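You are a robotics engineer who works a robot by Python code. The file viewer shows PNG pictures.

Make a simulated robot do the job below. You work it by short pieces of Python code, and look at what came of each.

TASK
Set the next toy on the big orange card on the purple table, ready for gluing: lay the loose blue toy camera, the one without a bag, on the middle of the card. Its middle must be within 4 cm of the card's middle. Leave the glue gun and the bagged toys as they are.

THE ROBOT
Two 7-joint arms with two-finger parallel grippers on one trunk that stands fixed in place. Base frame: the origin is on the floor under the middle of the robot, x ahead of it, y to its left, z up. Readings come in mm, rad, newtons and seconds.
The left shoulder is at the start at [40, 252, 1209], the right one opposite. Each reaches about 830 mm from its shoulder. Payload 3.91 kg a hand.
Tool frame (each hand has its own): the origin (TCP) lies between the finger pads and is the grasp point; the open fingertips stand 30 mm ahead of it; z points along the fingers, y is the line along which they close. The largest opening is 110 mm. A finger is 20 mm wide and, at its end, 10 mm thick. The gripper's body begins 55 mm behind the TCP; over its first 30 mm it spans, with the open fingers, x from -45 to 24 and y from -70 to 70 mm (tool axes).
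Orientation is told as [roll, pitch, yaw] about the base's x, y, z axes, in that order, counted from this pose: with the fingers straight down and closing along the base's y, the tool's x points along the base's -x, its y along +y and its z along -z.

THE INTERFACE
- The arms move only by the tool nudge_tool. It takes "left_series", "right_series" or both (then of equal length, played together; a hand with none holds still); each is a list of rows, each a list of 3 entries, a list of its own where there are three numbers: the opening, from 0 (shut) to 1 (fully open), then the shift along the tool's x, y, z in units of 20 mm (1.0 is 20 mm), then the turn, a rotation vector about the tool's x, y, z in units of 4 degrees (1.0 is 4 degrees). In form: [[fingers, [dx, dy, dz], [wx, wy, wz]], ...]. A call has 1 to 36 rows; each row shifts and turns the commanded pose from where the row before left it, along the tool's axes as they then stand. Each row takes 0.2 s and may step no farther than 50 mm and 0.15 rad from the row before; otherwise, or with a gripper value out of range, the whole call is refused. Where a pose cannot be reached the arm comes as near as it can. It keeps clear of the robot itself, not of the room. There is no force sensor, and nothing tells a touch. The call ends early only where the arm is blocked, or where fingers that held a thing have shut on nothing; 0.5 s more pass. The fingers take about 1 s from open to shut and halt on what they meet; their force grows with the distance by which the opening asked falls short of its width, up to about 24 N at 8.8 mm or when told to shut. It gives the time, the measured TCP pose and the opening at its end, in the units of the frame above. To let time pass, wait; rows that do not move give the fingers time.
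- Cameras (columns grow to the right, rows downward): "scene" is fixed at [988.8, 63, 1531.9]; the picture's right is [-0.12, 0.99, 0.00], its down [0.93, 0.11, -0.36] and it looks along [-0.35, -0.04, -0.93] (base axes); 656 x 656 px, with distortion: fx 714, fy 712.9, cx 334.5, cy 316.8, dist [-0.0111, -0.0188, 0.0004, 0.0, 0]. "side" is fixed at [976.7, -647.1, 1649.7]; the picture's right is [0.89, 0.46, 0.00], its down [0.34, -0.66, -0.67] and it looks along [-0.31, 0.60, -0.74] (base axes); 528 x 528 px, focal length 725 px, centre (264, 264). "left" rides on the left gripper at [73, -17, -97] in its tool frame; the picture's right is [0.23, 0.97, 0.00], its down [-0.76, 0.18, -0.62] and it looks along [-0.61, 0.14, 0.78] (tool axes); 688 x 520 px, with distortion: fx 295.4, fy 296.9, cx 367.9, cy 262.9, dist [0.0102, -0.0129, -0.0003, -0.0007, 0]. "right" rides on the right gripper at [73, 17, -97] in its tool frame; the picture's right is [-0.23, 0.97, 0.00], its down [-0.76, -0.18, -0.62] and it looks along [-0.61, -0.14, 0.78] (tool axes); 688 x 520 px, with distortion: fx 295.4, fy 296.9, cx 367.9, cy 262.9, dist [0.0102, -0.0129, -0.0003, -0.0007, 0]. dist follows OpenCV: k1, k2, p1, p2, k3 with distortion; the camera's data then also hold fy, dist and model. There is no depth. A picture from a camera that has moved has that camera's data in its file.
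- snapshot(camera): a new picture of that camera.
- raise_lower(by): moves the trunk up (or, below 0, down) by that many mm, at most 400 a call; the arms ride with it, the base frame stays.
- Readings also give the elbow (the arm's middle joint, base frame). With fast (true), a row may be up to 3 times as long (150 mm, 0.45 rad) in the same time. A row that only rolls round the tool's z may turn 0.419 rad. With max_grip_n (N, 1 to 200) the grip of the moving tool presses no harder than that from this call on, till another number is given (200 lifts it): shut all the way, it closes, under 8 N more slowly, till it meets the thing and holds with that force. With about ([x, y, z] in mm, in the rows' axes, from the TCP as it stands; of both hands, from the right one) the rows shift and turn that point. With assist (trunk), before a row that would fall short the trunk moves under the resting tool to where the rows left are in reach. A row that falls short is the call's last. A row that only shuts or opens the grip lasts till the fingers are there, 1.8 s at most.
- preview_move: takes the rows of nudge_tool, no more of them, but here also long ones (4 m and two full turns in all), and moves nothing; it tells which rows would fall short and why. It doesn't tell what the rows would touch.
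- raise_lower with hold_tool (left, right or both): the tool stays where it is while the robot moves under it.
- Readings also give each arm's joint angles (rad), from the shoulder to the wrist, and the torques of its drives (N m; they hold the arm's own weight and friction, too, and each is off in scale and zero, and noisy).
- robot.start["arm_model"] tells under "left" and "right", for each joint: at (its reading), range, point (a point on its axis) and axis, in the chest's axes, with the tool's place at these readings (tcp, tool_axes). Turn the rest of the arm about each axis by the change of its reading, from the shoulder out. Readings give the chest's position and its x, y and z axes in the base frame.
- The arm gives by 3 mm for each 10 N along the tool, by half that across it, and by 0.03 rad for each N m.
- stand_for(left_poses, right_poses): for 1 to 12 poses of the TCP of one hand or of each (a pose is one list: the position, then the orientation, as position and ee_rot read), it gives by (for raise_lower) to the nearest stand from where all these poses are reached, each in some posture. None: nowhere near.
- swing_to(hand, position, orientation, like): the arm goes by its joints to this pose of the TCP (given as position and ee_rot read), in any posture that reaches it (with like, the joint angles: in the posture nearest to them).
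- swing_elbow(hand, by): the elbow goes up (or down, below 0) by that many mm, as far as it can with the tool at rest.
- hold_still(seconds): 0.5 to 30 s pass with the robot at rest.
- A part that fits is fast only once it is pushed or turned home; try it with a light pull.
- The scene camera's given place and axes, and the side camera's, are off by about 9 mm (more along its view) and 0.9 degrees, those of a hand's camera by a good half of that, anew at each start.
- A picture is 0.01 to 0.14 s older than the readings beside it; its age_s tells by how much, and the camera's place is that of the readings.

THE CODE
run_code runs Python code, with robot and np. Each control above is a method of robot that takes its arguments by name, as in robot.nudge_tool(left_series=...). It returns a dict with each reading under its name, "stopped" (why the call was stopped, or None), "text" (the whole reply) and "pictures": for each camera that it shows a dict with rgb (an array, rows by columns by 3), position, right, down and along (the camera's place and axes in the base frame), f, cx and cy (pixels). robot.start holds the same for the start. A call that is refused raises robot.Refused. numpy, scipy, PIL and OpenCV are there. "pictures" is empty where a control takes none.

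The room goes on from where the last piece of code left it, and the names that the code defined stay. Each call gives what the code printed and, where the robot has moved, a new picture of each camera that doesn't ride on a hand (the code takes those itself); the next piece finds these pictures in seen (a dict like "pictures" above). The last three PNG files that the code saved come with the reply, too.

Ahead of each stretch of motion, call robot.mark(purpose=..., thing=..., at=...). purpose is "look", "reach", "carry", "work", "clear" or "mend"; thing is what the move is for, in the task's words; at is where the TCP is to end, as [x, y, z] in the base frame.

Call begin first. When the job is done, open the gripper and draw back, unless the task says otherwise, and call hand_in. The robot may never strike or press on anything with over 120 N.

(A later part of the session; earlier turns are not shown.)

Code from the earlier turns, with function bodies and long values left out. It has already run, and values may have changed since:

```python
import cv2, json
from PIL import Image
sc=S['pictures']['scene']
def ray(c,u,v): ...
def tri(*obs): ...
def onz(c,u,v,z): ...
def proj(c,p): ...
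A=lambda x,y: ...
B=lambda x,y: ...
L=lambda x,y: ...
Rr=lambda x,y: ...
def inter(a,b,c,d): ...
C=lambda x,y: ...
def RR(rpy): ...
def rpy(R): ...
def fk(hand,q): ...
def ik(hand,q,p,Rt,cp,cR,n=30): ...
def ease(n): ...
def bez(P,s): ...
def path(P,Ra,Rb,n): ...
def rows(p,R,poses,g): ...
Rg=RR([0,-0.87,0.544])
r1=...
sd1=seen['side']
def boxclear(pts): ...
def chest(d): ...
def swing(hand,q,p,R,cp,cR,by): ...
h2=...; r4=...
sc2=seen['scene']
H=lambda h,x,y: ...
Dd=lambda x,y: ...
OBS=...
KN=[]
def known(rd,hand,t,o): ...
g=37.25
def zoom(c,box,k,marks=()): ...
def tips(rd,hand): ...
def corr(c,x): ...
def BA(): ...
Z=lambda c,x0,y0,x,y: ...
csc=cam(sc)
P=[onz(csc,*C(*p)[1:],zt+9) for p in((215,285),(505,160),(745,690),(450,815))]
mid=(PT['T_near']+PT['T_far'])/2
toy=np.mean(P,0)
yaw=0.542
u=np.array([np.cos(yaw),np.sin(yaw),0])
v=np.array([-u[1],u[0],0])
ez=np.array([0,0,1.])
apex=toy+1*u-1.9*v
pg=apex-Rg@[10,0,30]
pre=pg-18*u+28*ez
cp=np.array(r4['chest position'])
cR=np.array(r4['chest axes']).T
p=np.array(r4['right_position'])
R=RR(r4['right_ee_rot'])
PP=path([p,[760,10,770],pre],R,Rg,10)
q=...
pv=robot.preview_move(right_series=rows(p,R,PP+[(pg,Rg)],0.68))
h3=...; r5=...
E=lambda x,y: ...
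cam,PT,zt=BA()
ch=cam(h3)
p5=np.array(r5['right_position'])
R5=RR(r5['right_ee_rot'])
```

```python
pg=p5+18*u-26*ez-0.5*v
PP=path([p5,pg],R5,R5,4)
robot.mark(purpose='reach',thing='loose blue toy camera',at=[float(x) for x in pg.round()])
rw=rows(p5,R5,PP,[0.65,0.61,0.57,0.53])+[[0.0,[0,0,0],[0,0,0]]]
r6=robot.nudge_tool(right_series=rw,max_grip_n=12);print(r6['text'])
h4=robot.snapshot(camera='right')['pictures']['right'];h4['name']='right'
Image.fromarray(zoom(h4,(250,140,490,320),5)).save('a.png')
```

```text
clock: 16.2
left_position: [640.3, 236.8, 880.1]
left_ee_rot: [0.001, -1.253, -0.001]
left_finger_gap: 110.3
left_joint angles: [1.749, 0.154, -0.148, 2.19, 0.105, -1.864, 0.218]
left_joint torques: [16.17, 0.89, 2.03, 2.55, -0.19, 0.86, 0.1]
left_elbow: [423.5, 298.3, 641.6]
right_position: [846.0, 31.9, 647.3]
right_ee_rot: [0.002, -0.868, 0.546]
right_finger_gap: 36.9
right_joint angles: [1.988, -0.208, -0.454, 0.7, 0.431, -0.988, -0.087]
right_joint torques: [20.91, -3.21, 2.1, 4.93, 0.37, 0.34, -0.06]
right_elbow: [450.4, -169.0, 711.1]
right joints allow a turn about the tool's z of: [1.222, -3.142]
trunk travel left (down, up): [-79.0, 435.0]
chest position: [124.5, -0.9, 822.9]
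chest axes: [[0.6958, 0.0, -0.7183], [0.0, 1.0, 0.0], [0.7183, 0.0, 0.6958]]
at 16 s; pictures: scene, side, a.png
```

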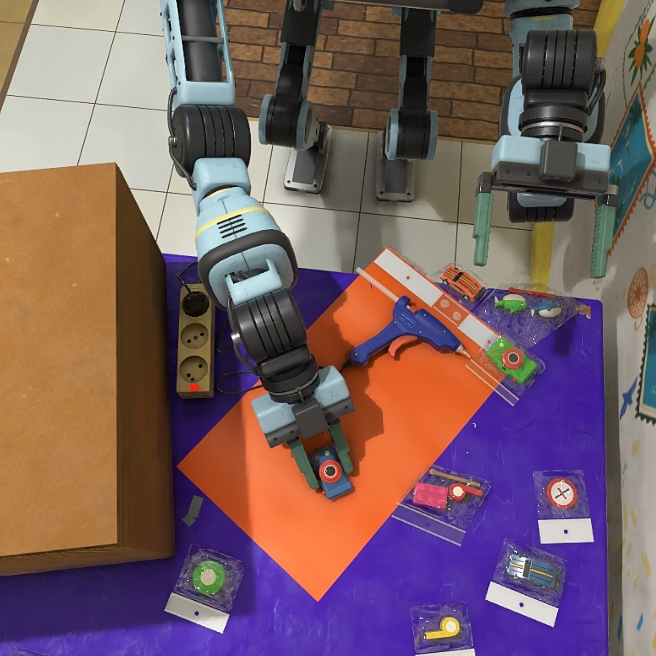

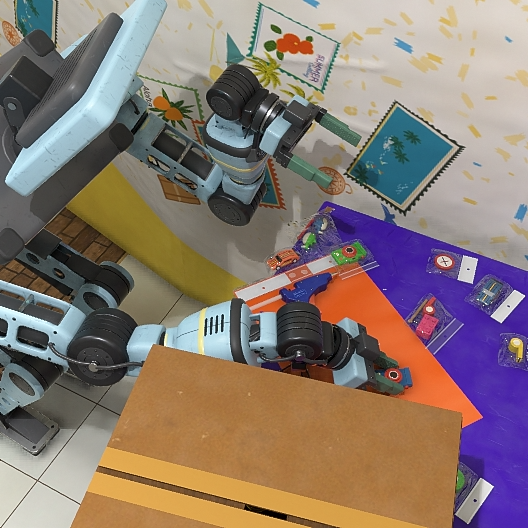

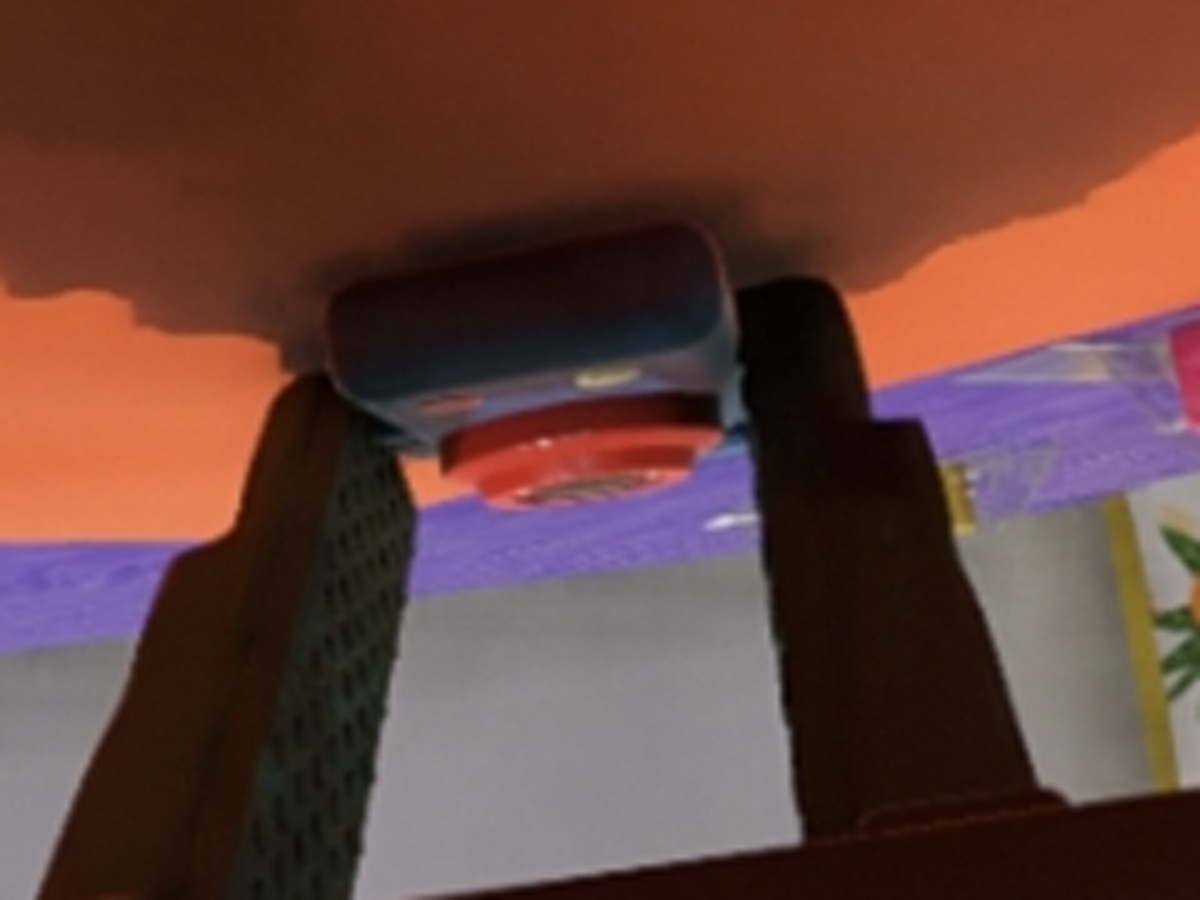

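```python
sc3=seen['scene'];sc3['name']='scene'
def card(c):
    rgb=c['rgb'].astype(float);cc=cam(c)
    m=rgb[...,0]-rgb[...,2]
    from scipy.ndimage import map_coordinates
    segs=[((180,460),(345,288)),((182,473),(308,595)),((322,594),(485,400))]
    lines=[]
    for a,b in segs:
        a=np.array(a,float);b=np.array(b,float);d=(b-a)/np.linalg.norm(b-a);nrm=np.array([-d[1],d[0]]);pts=[]
        for s in np.linspace(0,1,80):
            t=np.linspace(-8,8,161);xy=a+(b-a)*s+t[:,None]*nrm
            val=map_coordinates(m,[xy[:,1],xy[:,0]],order=1)
            if max(val[0],val[-1])>90 and min(val[0],val[-1])<-40:
                i=np.argmin(abs(val-(val[0]+val[-1])/2));pts.append(onz(cc,*xy[i],zt)[:2])
        l=cv2.fitLine(np.float32(pts),cv2.DIST_L1,0,.01,.01).ravel();lines.append((l[2:],l[2:]+100*l[:2]))
    return inter(*lines[0],*lines[1]),inter(*lines[1],*lines[2]),[np.arctan((b-a)[1]/(b-a)[0]) for a,b in lines]
print(card(sc));print(card(sc3))
Image.fromarray(np.hstack([zoom(sc,(330,235,550,420),3),zoom(sc3,(330,235,550,420),3)])).save('a.png')
Image.fromarray(np.hstack([zoom(sc,(280,420,380,520),6),zoom(sc3,(280,420,380,520),6)])).save('b.png')
```

```text
(array([ 875.0535, -157.4602], dtype=float32), array([1016.47534 ,   40.843952], dtype=float32), [np.float32(-0.6190461), np.float32(0.9512952), np.float32(-0.61830175)])
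(array([ 875.7179 , -153.93416], dtype=float32), array([1015.2525 ,   45.76752], dtype=float32), [np.float32(-0.61091524), np.float32(0.96093327), np.float32(-0.6095928)])
at 16 s; pictures: a.png, b.png
```

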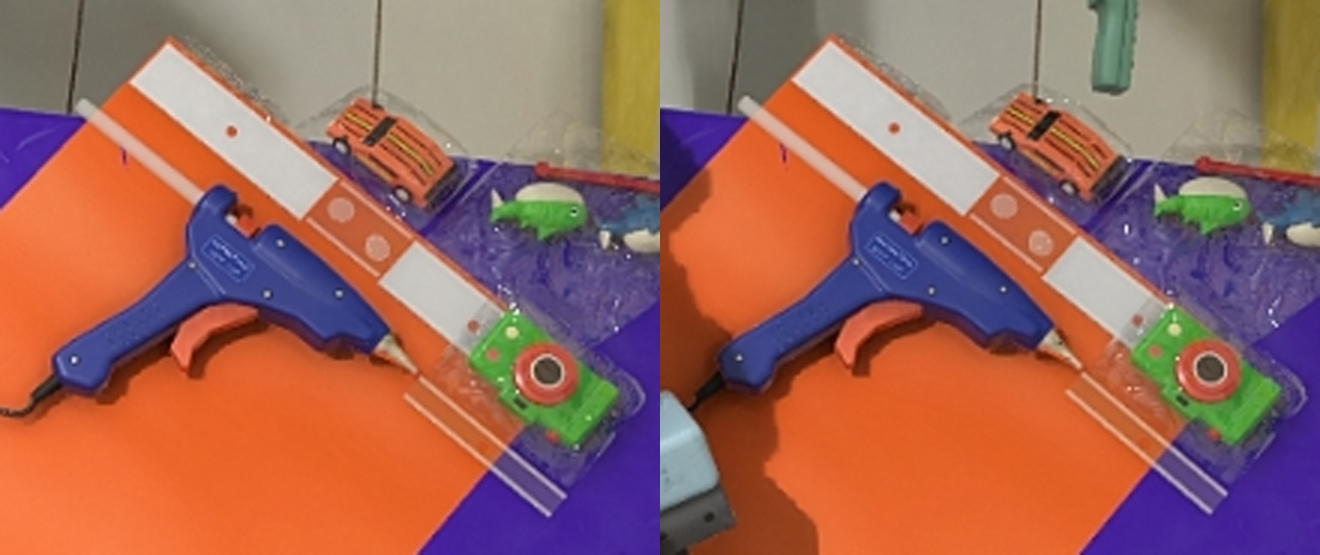

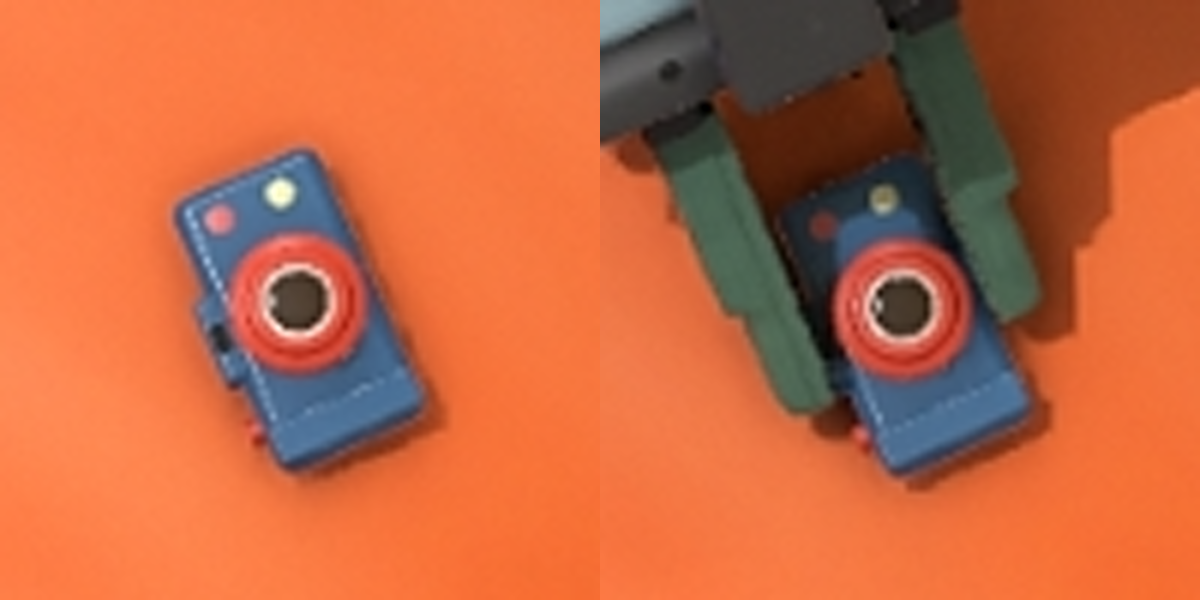

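```python
p6=np.array(r6['right_position']);R6=RR(r6['right_ee_rot'])
pp=p6+[-84.5,24,1.8]
PP=path([p6,p6+[0,0,42],pp+[0,0,42],pp],R6,R6,12)
q=r6['right_joint angles'];cl=[]
for a,b in PP:
    q,e,pts=ik('right',q,a,b,cp,cR);cl.append(boxclear(pts))
print(np.min(cl,0),pts[3].round())
rw=rows(p6,R6,PP,0.0)
pv=robot.preview_move(right_series=rw);print(pv['text'])
if pv['text'].startswith('every') and np.min(cl)>15:
    robot.mark(purpose='carry',thing='loose blue toy camera',at=[float(x) for x in pp.round()])
    r7=robot.nudge_tool(right_series=rw);print(pp,r7['text'])
    h5=robot.snapshot(camera='right')['pictures']['right'];h5['name']='right'
    Image.fromarray(h5['rgb']).resize((1376,1040),Image.LANCZOS).save('b.png')
    Image.fromarray(zoom(h5,(250,140,490,320),5)).save('a.png')
```

```text
[48 22] [ 416. -184.  635.]
every row is in reach
[761.5  55.9 649.1] clock: 19.1
left_position: [640.5, 236.8, 879.9]
left_ee_rot: [0.001, -1.253, -0.001]
left_finger_gap: 110.3
left_joint angles: [1.749, 0.154, -0.148, 2.19, 0.105, -1.864, 0.218]
left_joint torques: [16.38, 1.45, 1.48, 2.57, -0.2, 0.82, 0.12]
left_elbow: [423.5, 298.3, 641.6]
right_position: [763.0, 56.4, 649.1]
right_ee_rot: [0.006, -0.865, 0.542]
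right_finger_gap: 36.9
right_joint angles: [1.735, -0.164, -0.538, 1.258, 0.297, -1.264, 0.115]
right_joint torques: [20.59, -3.83, 3.04, 6.17, 0.06, 0.86, -0.04]
right_elbow: [416.6, -181.2, 635.0]
right joints allow a turn about the tool's z of: [0.873, -4.363]
trunk travel left (down, up): [-79.0, 435.0]
chest position: [124.6, -0.9, 822.8]
chest axes: [[0.6956, 0.0, -0.7185], [0.0, 1.0, 0.0], [0.7185, 0.0, 0.6956]]
at 19 s; pictures: scene, side, b.png, a.png
```

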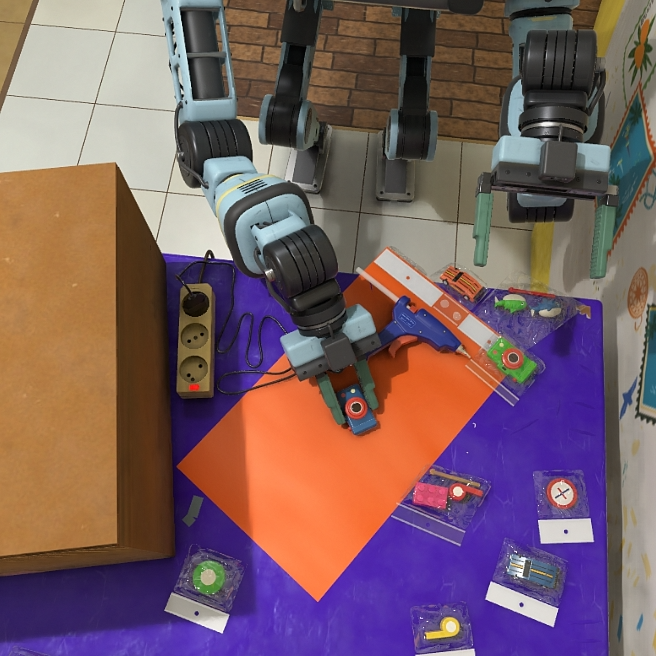

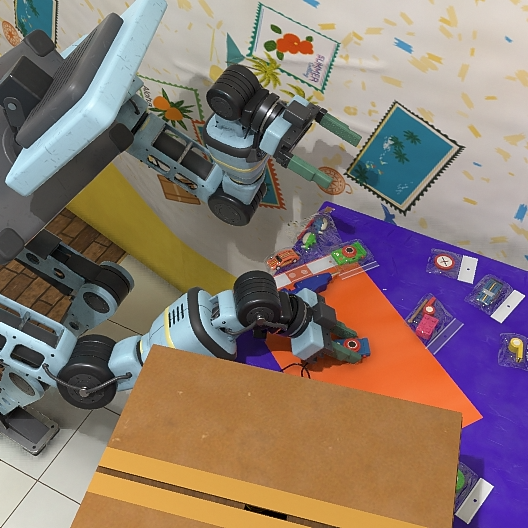

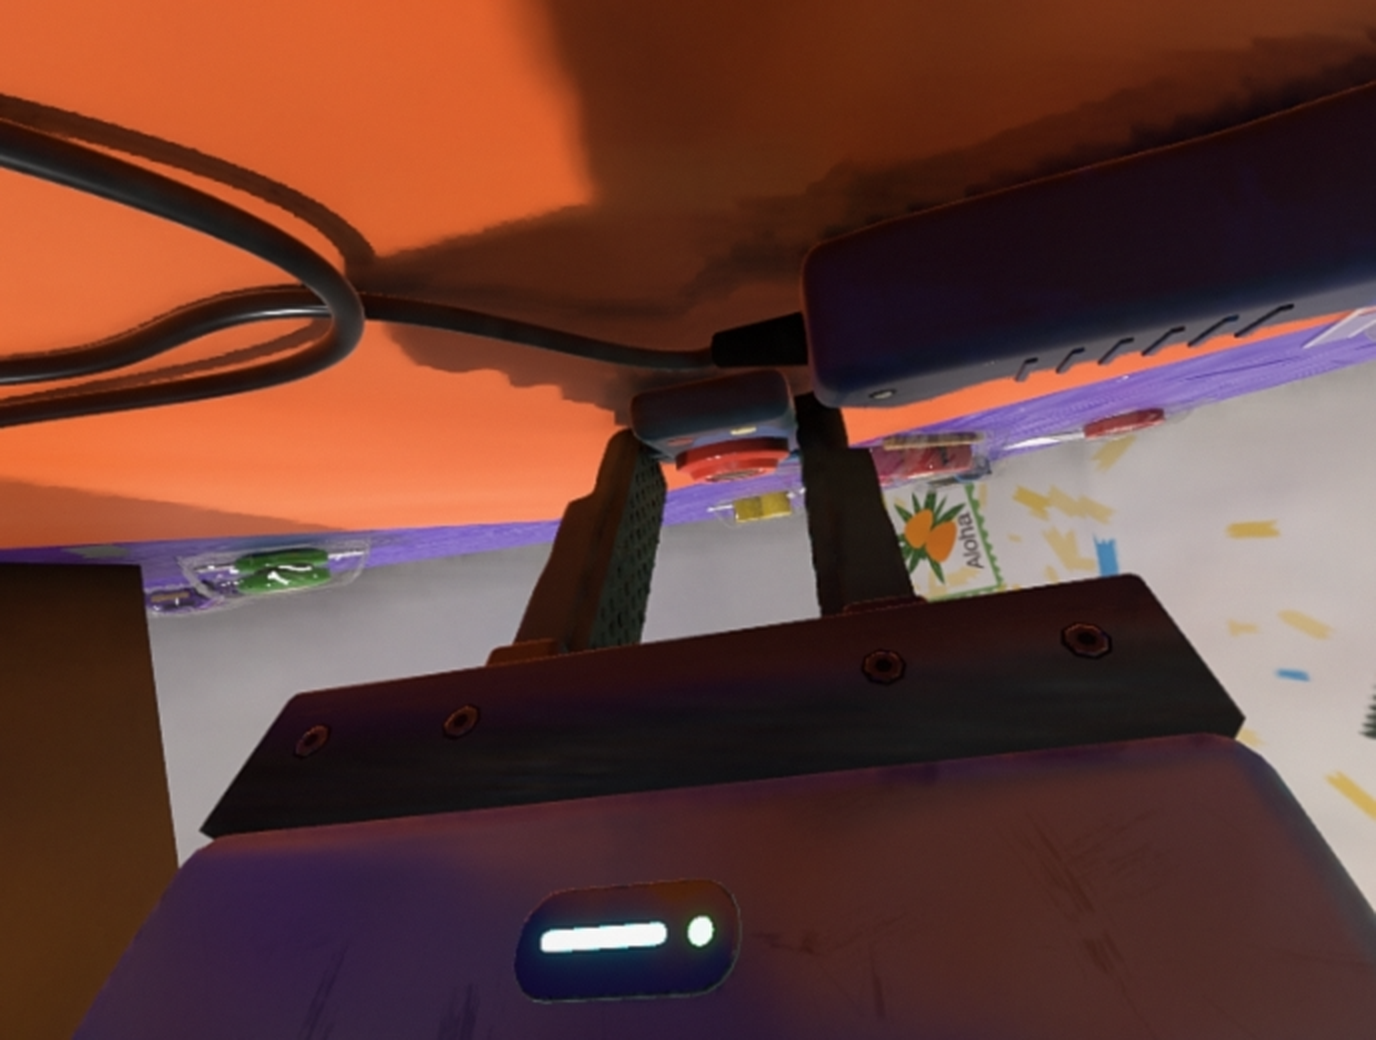

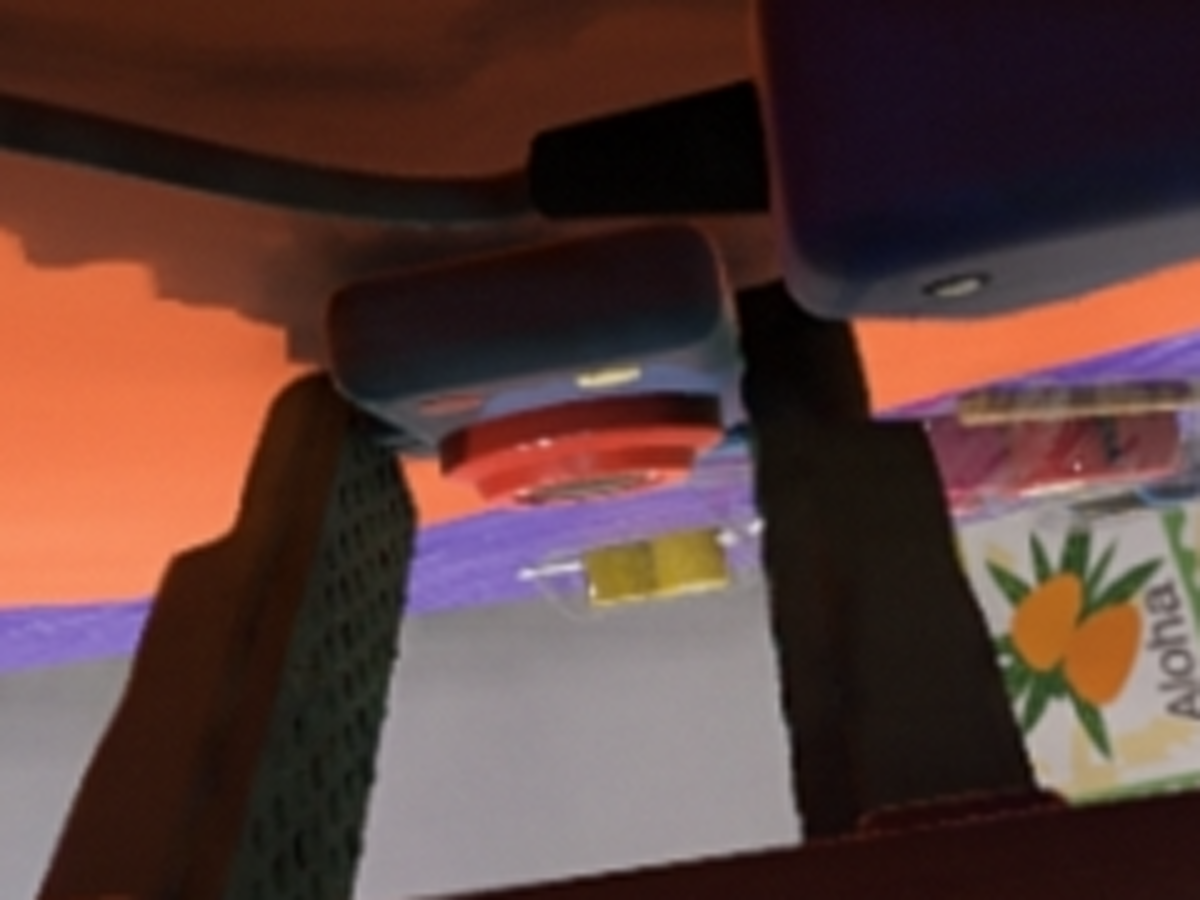

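```python
p7=np.array(r7['right_position']);R7=RR(r7['right_ee_rot'])
pe=np.array([705,25,790.])
PP=path([p7,p7+[0,0,75],pe],R7,R7,8)
q=r7['right_joint angles'];cl=[]
for a,b in PP:
    q,e,pts=ik('right',q,a,b,cp,cR);cl.append(boxclear(pts))
print(np.min(cl,0),q.round(2))
rw=[[0.55,[0,0,0],[0,0,0]]]+rows(p7,R7,PP,[0.55,0.55,0.62,0.72,0.82,0.92,1,1])
pv=robot.preview_move(right_series=rw);print(pv['text'])
if pv['text'].startswith('every') and np.min(cl)>15:
    robot.mark(purpose='clear',thing='loose blue toy camera',at=[float(x) for x in pe])
    r8=robot.nudge_tool(right_series=rw);print(r8['text'])
    sc4=robot.snapshot(camera='scene')['pictures']['scene'];sc4['name']='scene'
    Image.fromarray(zoom(sc4,(150,220,570,640),3)).save('a.png')
```

```text
[64 29] [ 1.88 -0.15 -0.46  1.55  0.37 -1.68  0.19]
every row is in reach
clock: 21.6
left_position: [640.4, 236.7, 880.0]
left_ee_rot: [0.001, -1.253, -0.001]
left_finger_gap: 110.3
left_joint angles: [1.751, 0.154, -0.148, 2.19, 0.105, -1.866, 0.218]
left_joint torques: [16.95, 0.61, 1.77, 2.41, -0.25, 0.81, 0.04]
left_elbow: [424.0, 299.1, 642.1]
right_position: [703.2, 25.3, 789.1]
right_ee_rot: [0.005, -0.87, 0.543]
right_finger_gap: 110.1
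right_joint angles: [1.88, -0.136, -0.471, 1.569, 0.374, -1.676, 0.197]
right_joint torques: [20.4, -2.62, 3.57, 3.92, 0.09, 0.97, -0.08]
right_elbow: [438.4, -190.3, 677.2]
right joints allow a turn about the tool's z of: [0.698, -3.84]
trunk travel left (down, up): [-79.0, 435.0]
chest position: [124.8, -0.9, 822.6]
chest axes: [[0.6954, 0.0, -0.7186], [0.0, 1.0, 0.0], [0.7186, 0.0, 0.6954]]
at 22 s; pictures: scene, side, a.png
```

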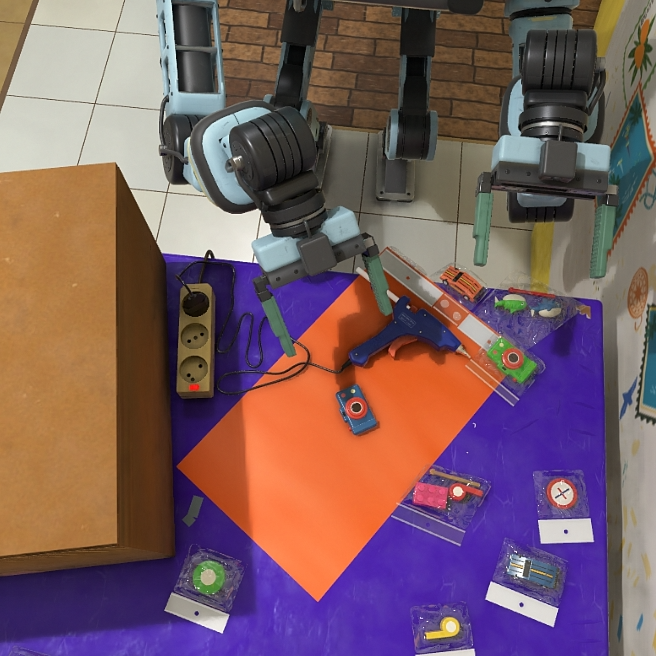

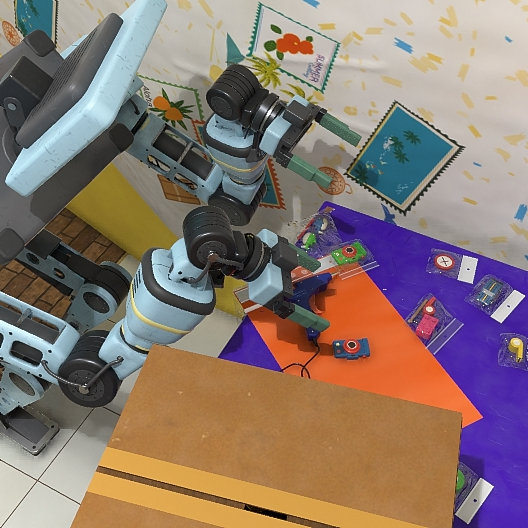

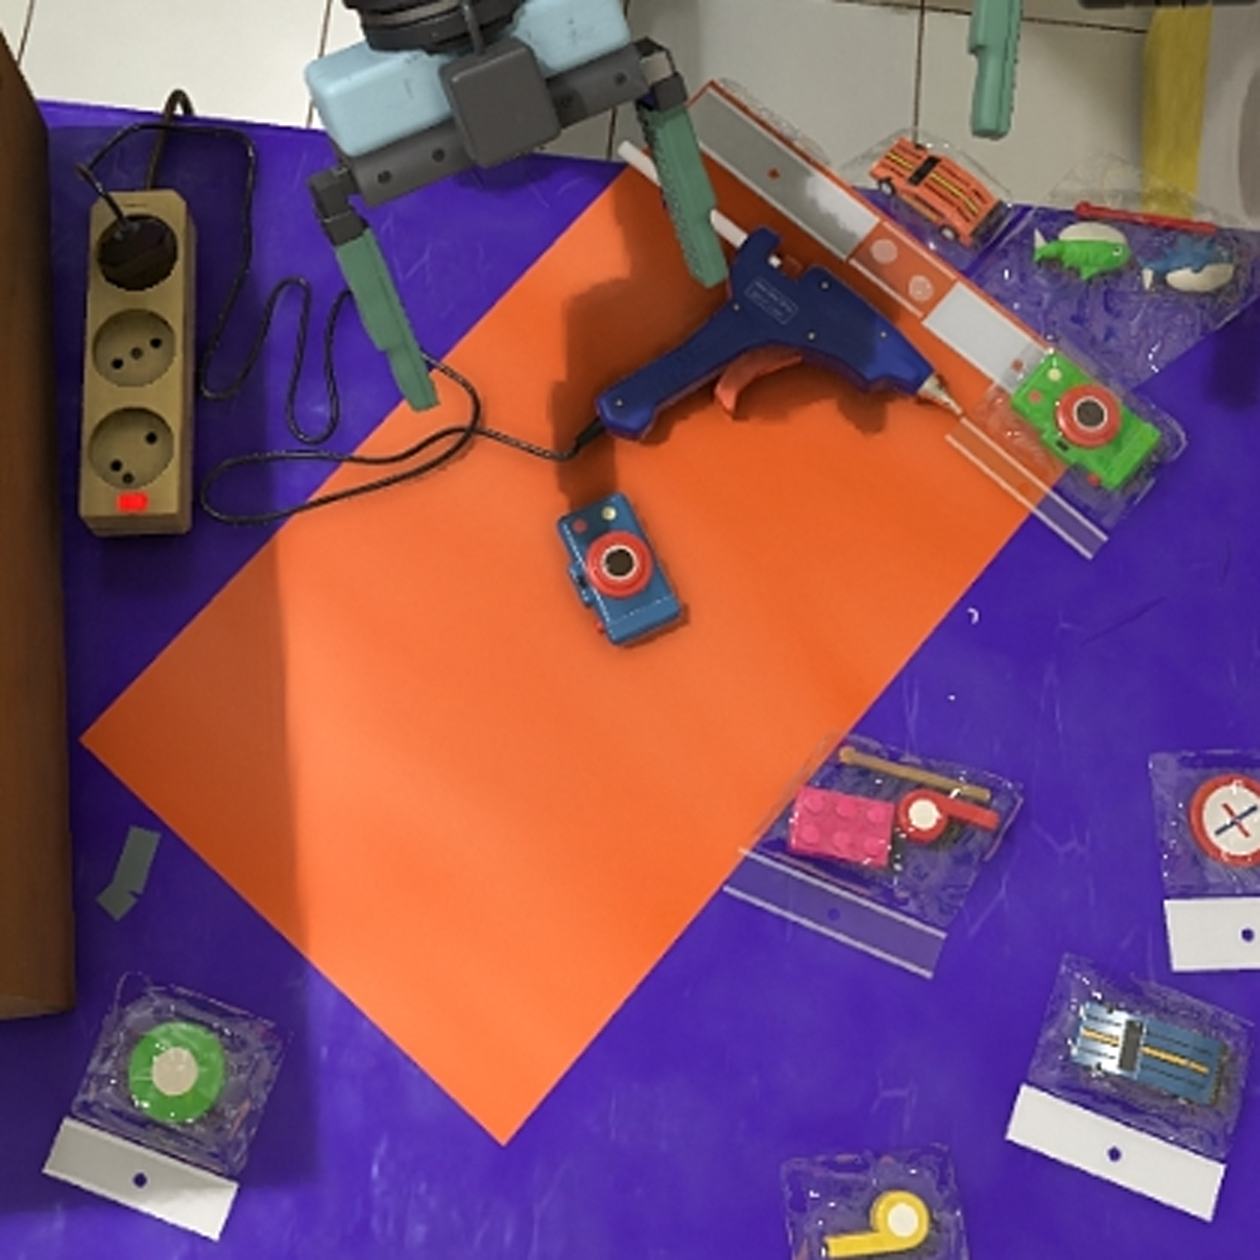

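```python
cc=cam(sc4);W=lambda x,y,h:onz(cc,*A(x,y)[1:],zt+h)
m=(W(713,79,0)+W(504,1146,0))/2
t=np.mean([W(*p,9) for p in((555,520),(625,490),(686,616),(616,648))],0)
print(m,t,np.linalg.norm((m-t)[:2]))
print('card',np.linalg.norm(m-(W(710,81,0)+W(492,1147,0))/2))
for n_,a,b in(('gun',(878,339),(883,335)),('green',(1085,415),(1089,413)),('car',(941,238),(948,232)),('whistle',(921,815),(925,816)),('fish',(1114,257),(1118,253))):
    print(n_,np.linalg.norm(W(*a,15)-W(*b,15)).round(1))
```

```text
[773.99194779  66.60084802 619.65204171] [776.92253323  67.67653517 628.65204171] 3.121767743289988
card 3.214280779278471
gun 3.0
green 2.1
car 4.5
whistle 1.7
fish 2.8
at 22 s; pictures: none, as the robot has not moved
```

Request:
hand_in()

```text
Handed in.
```

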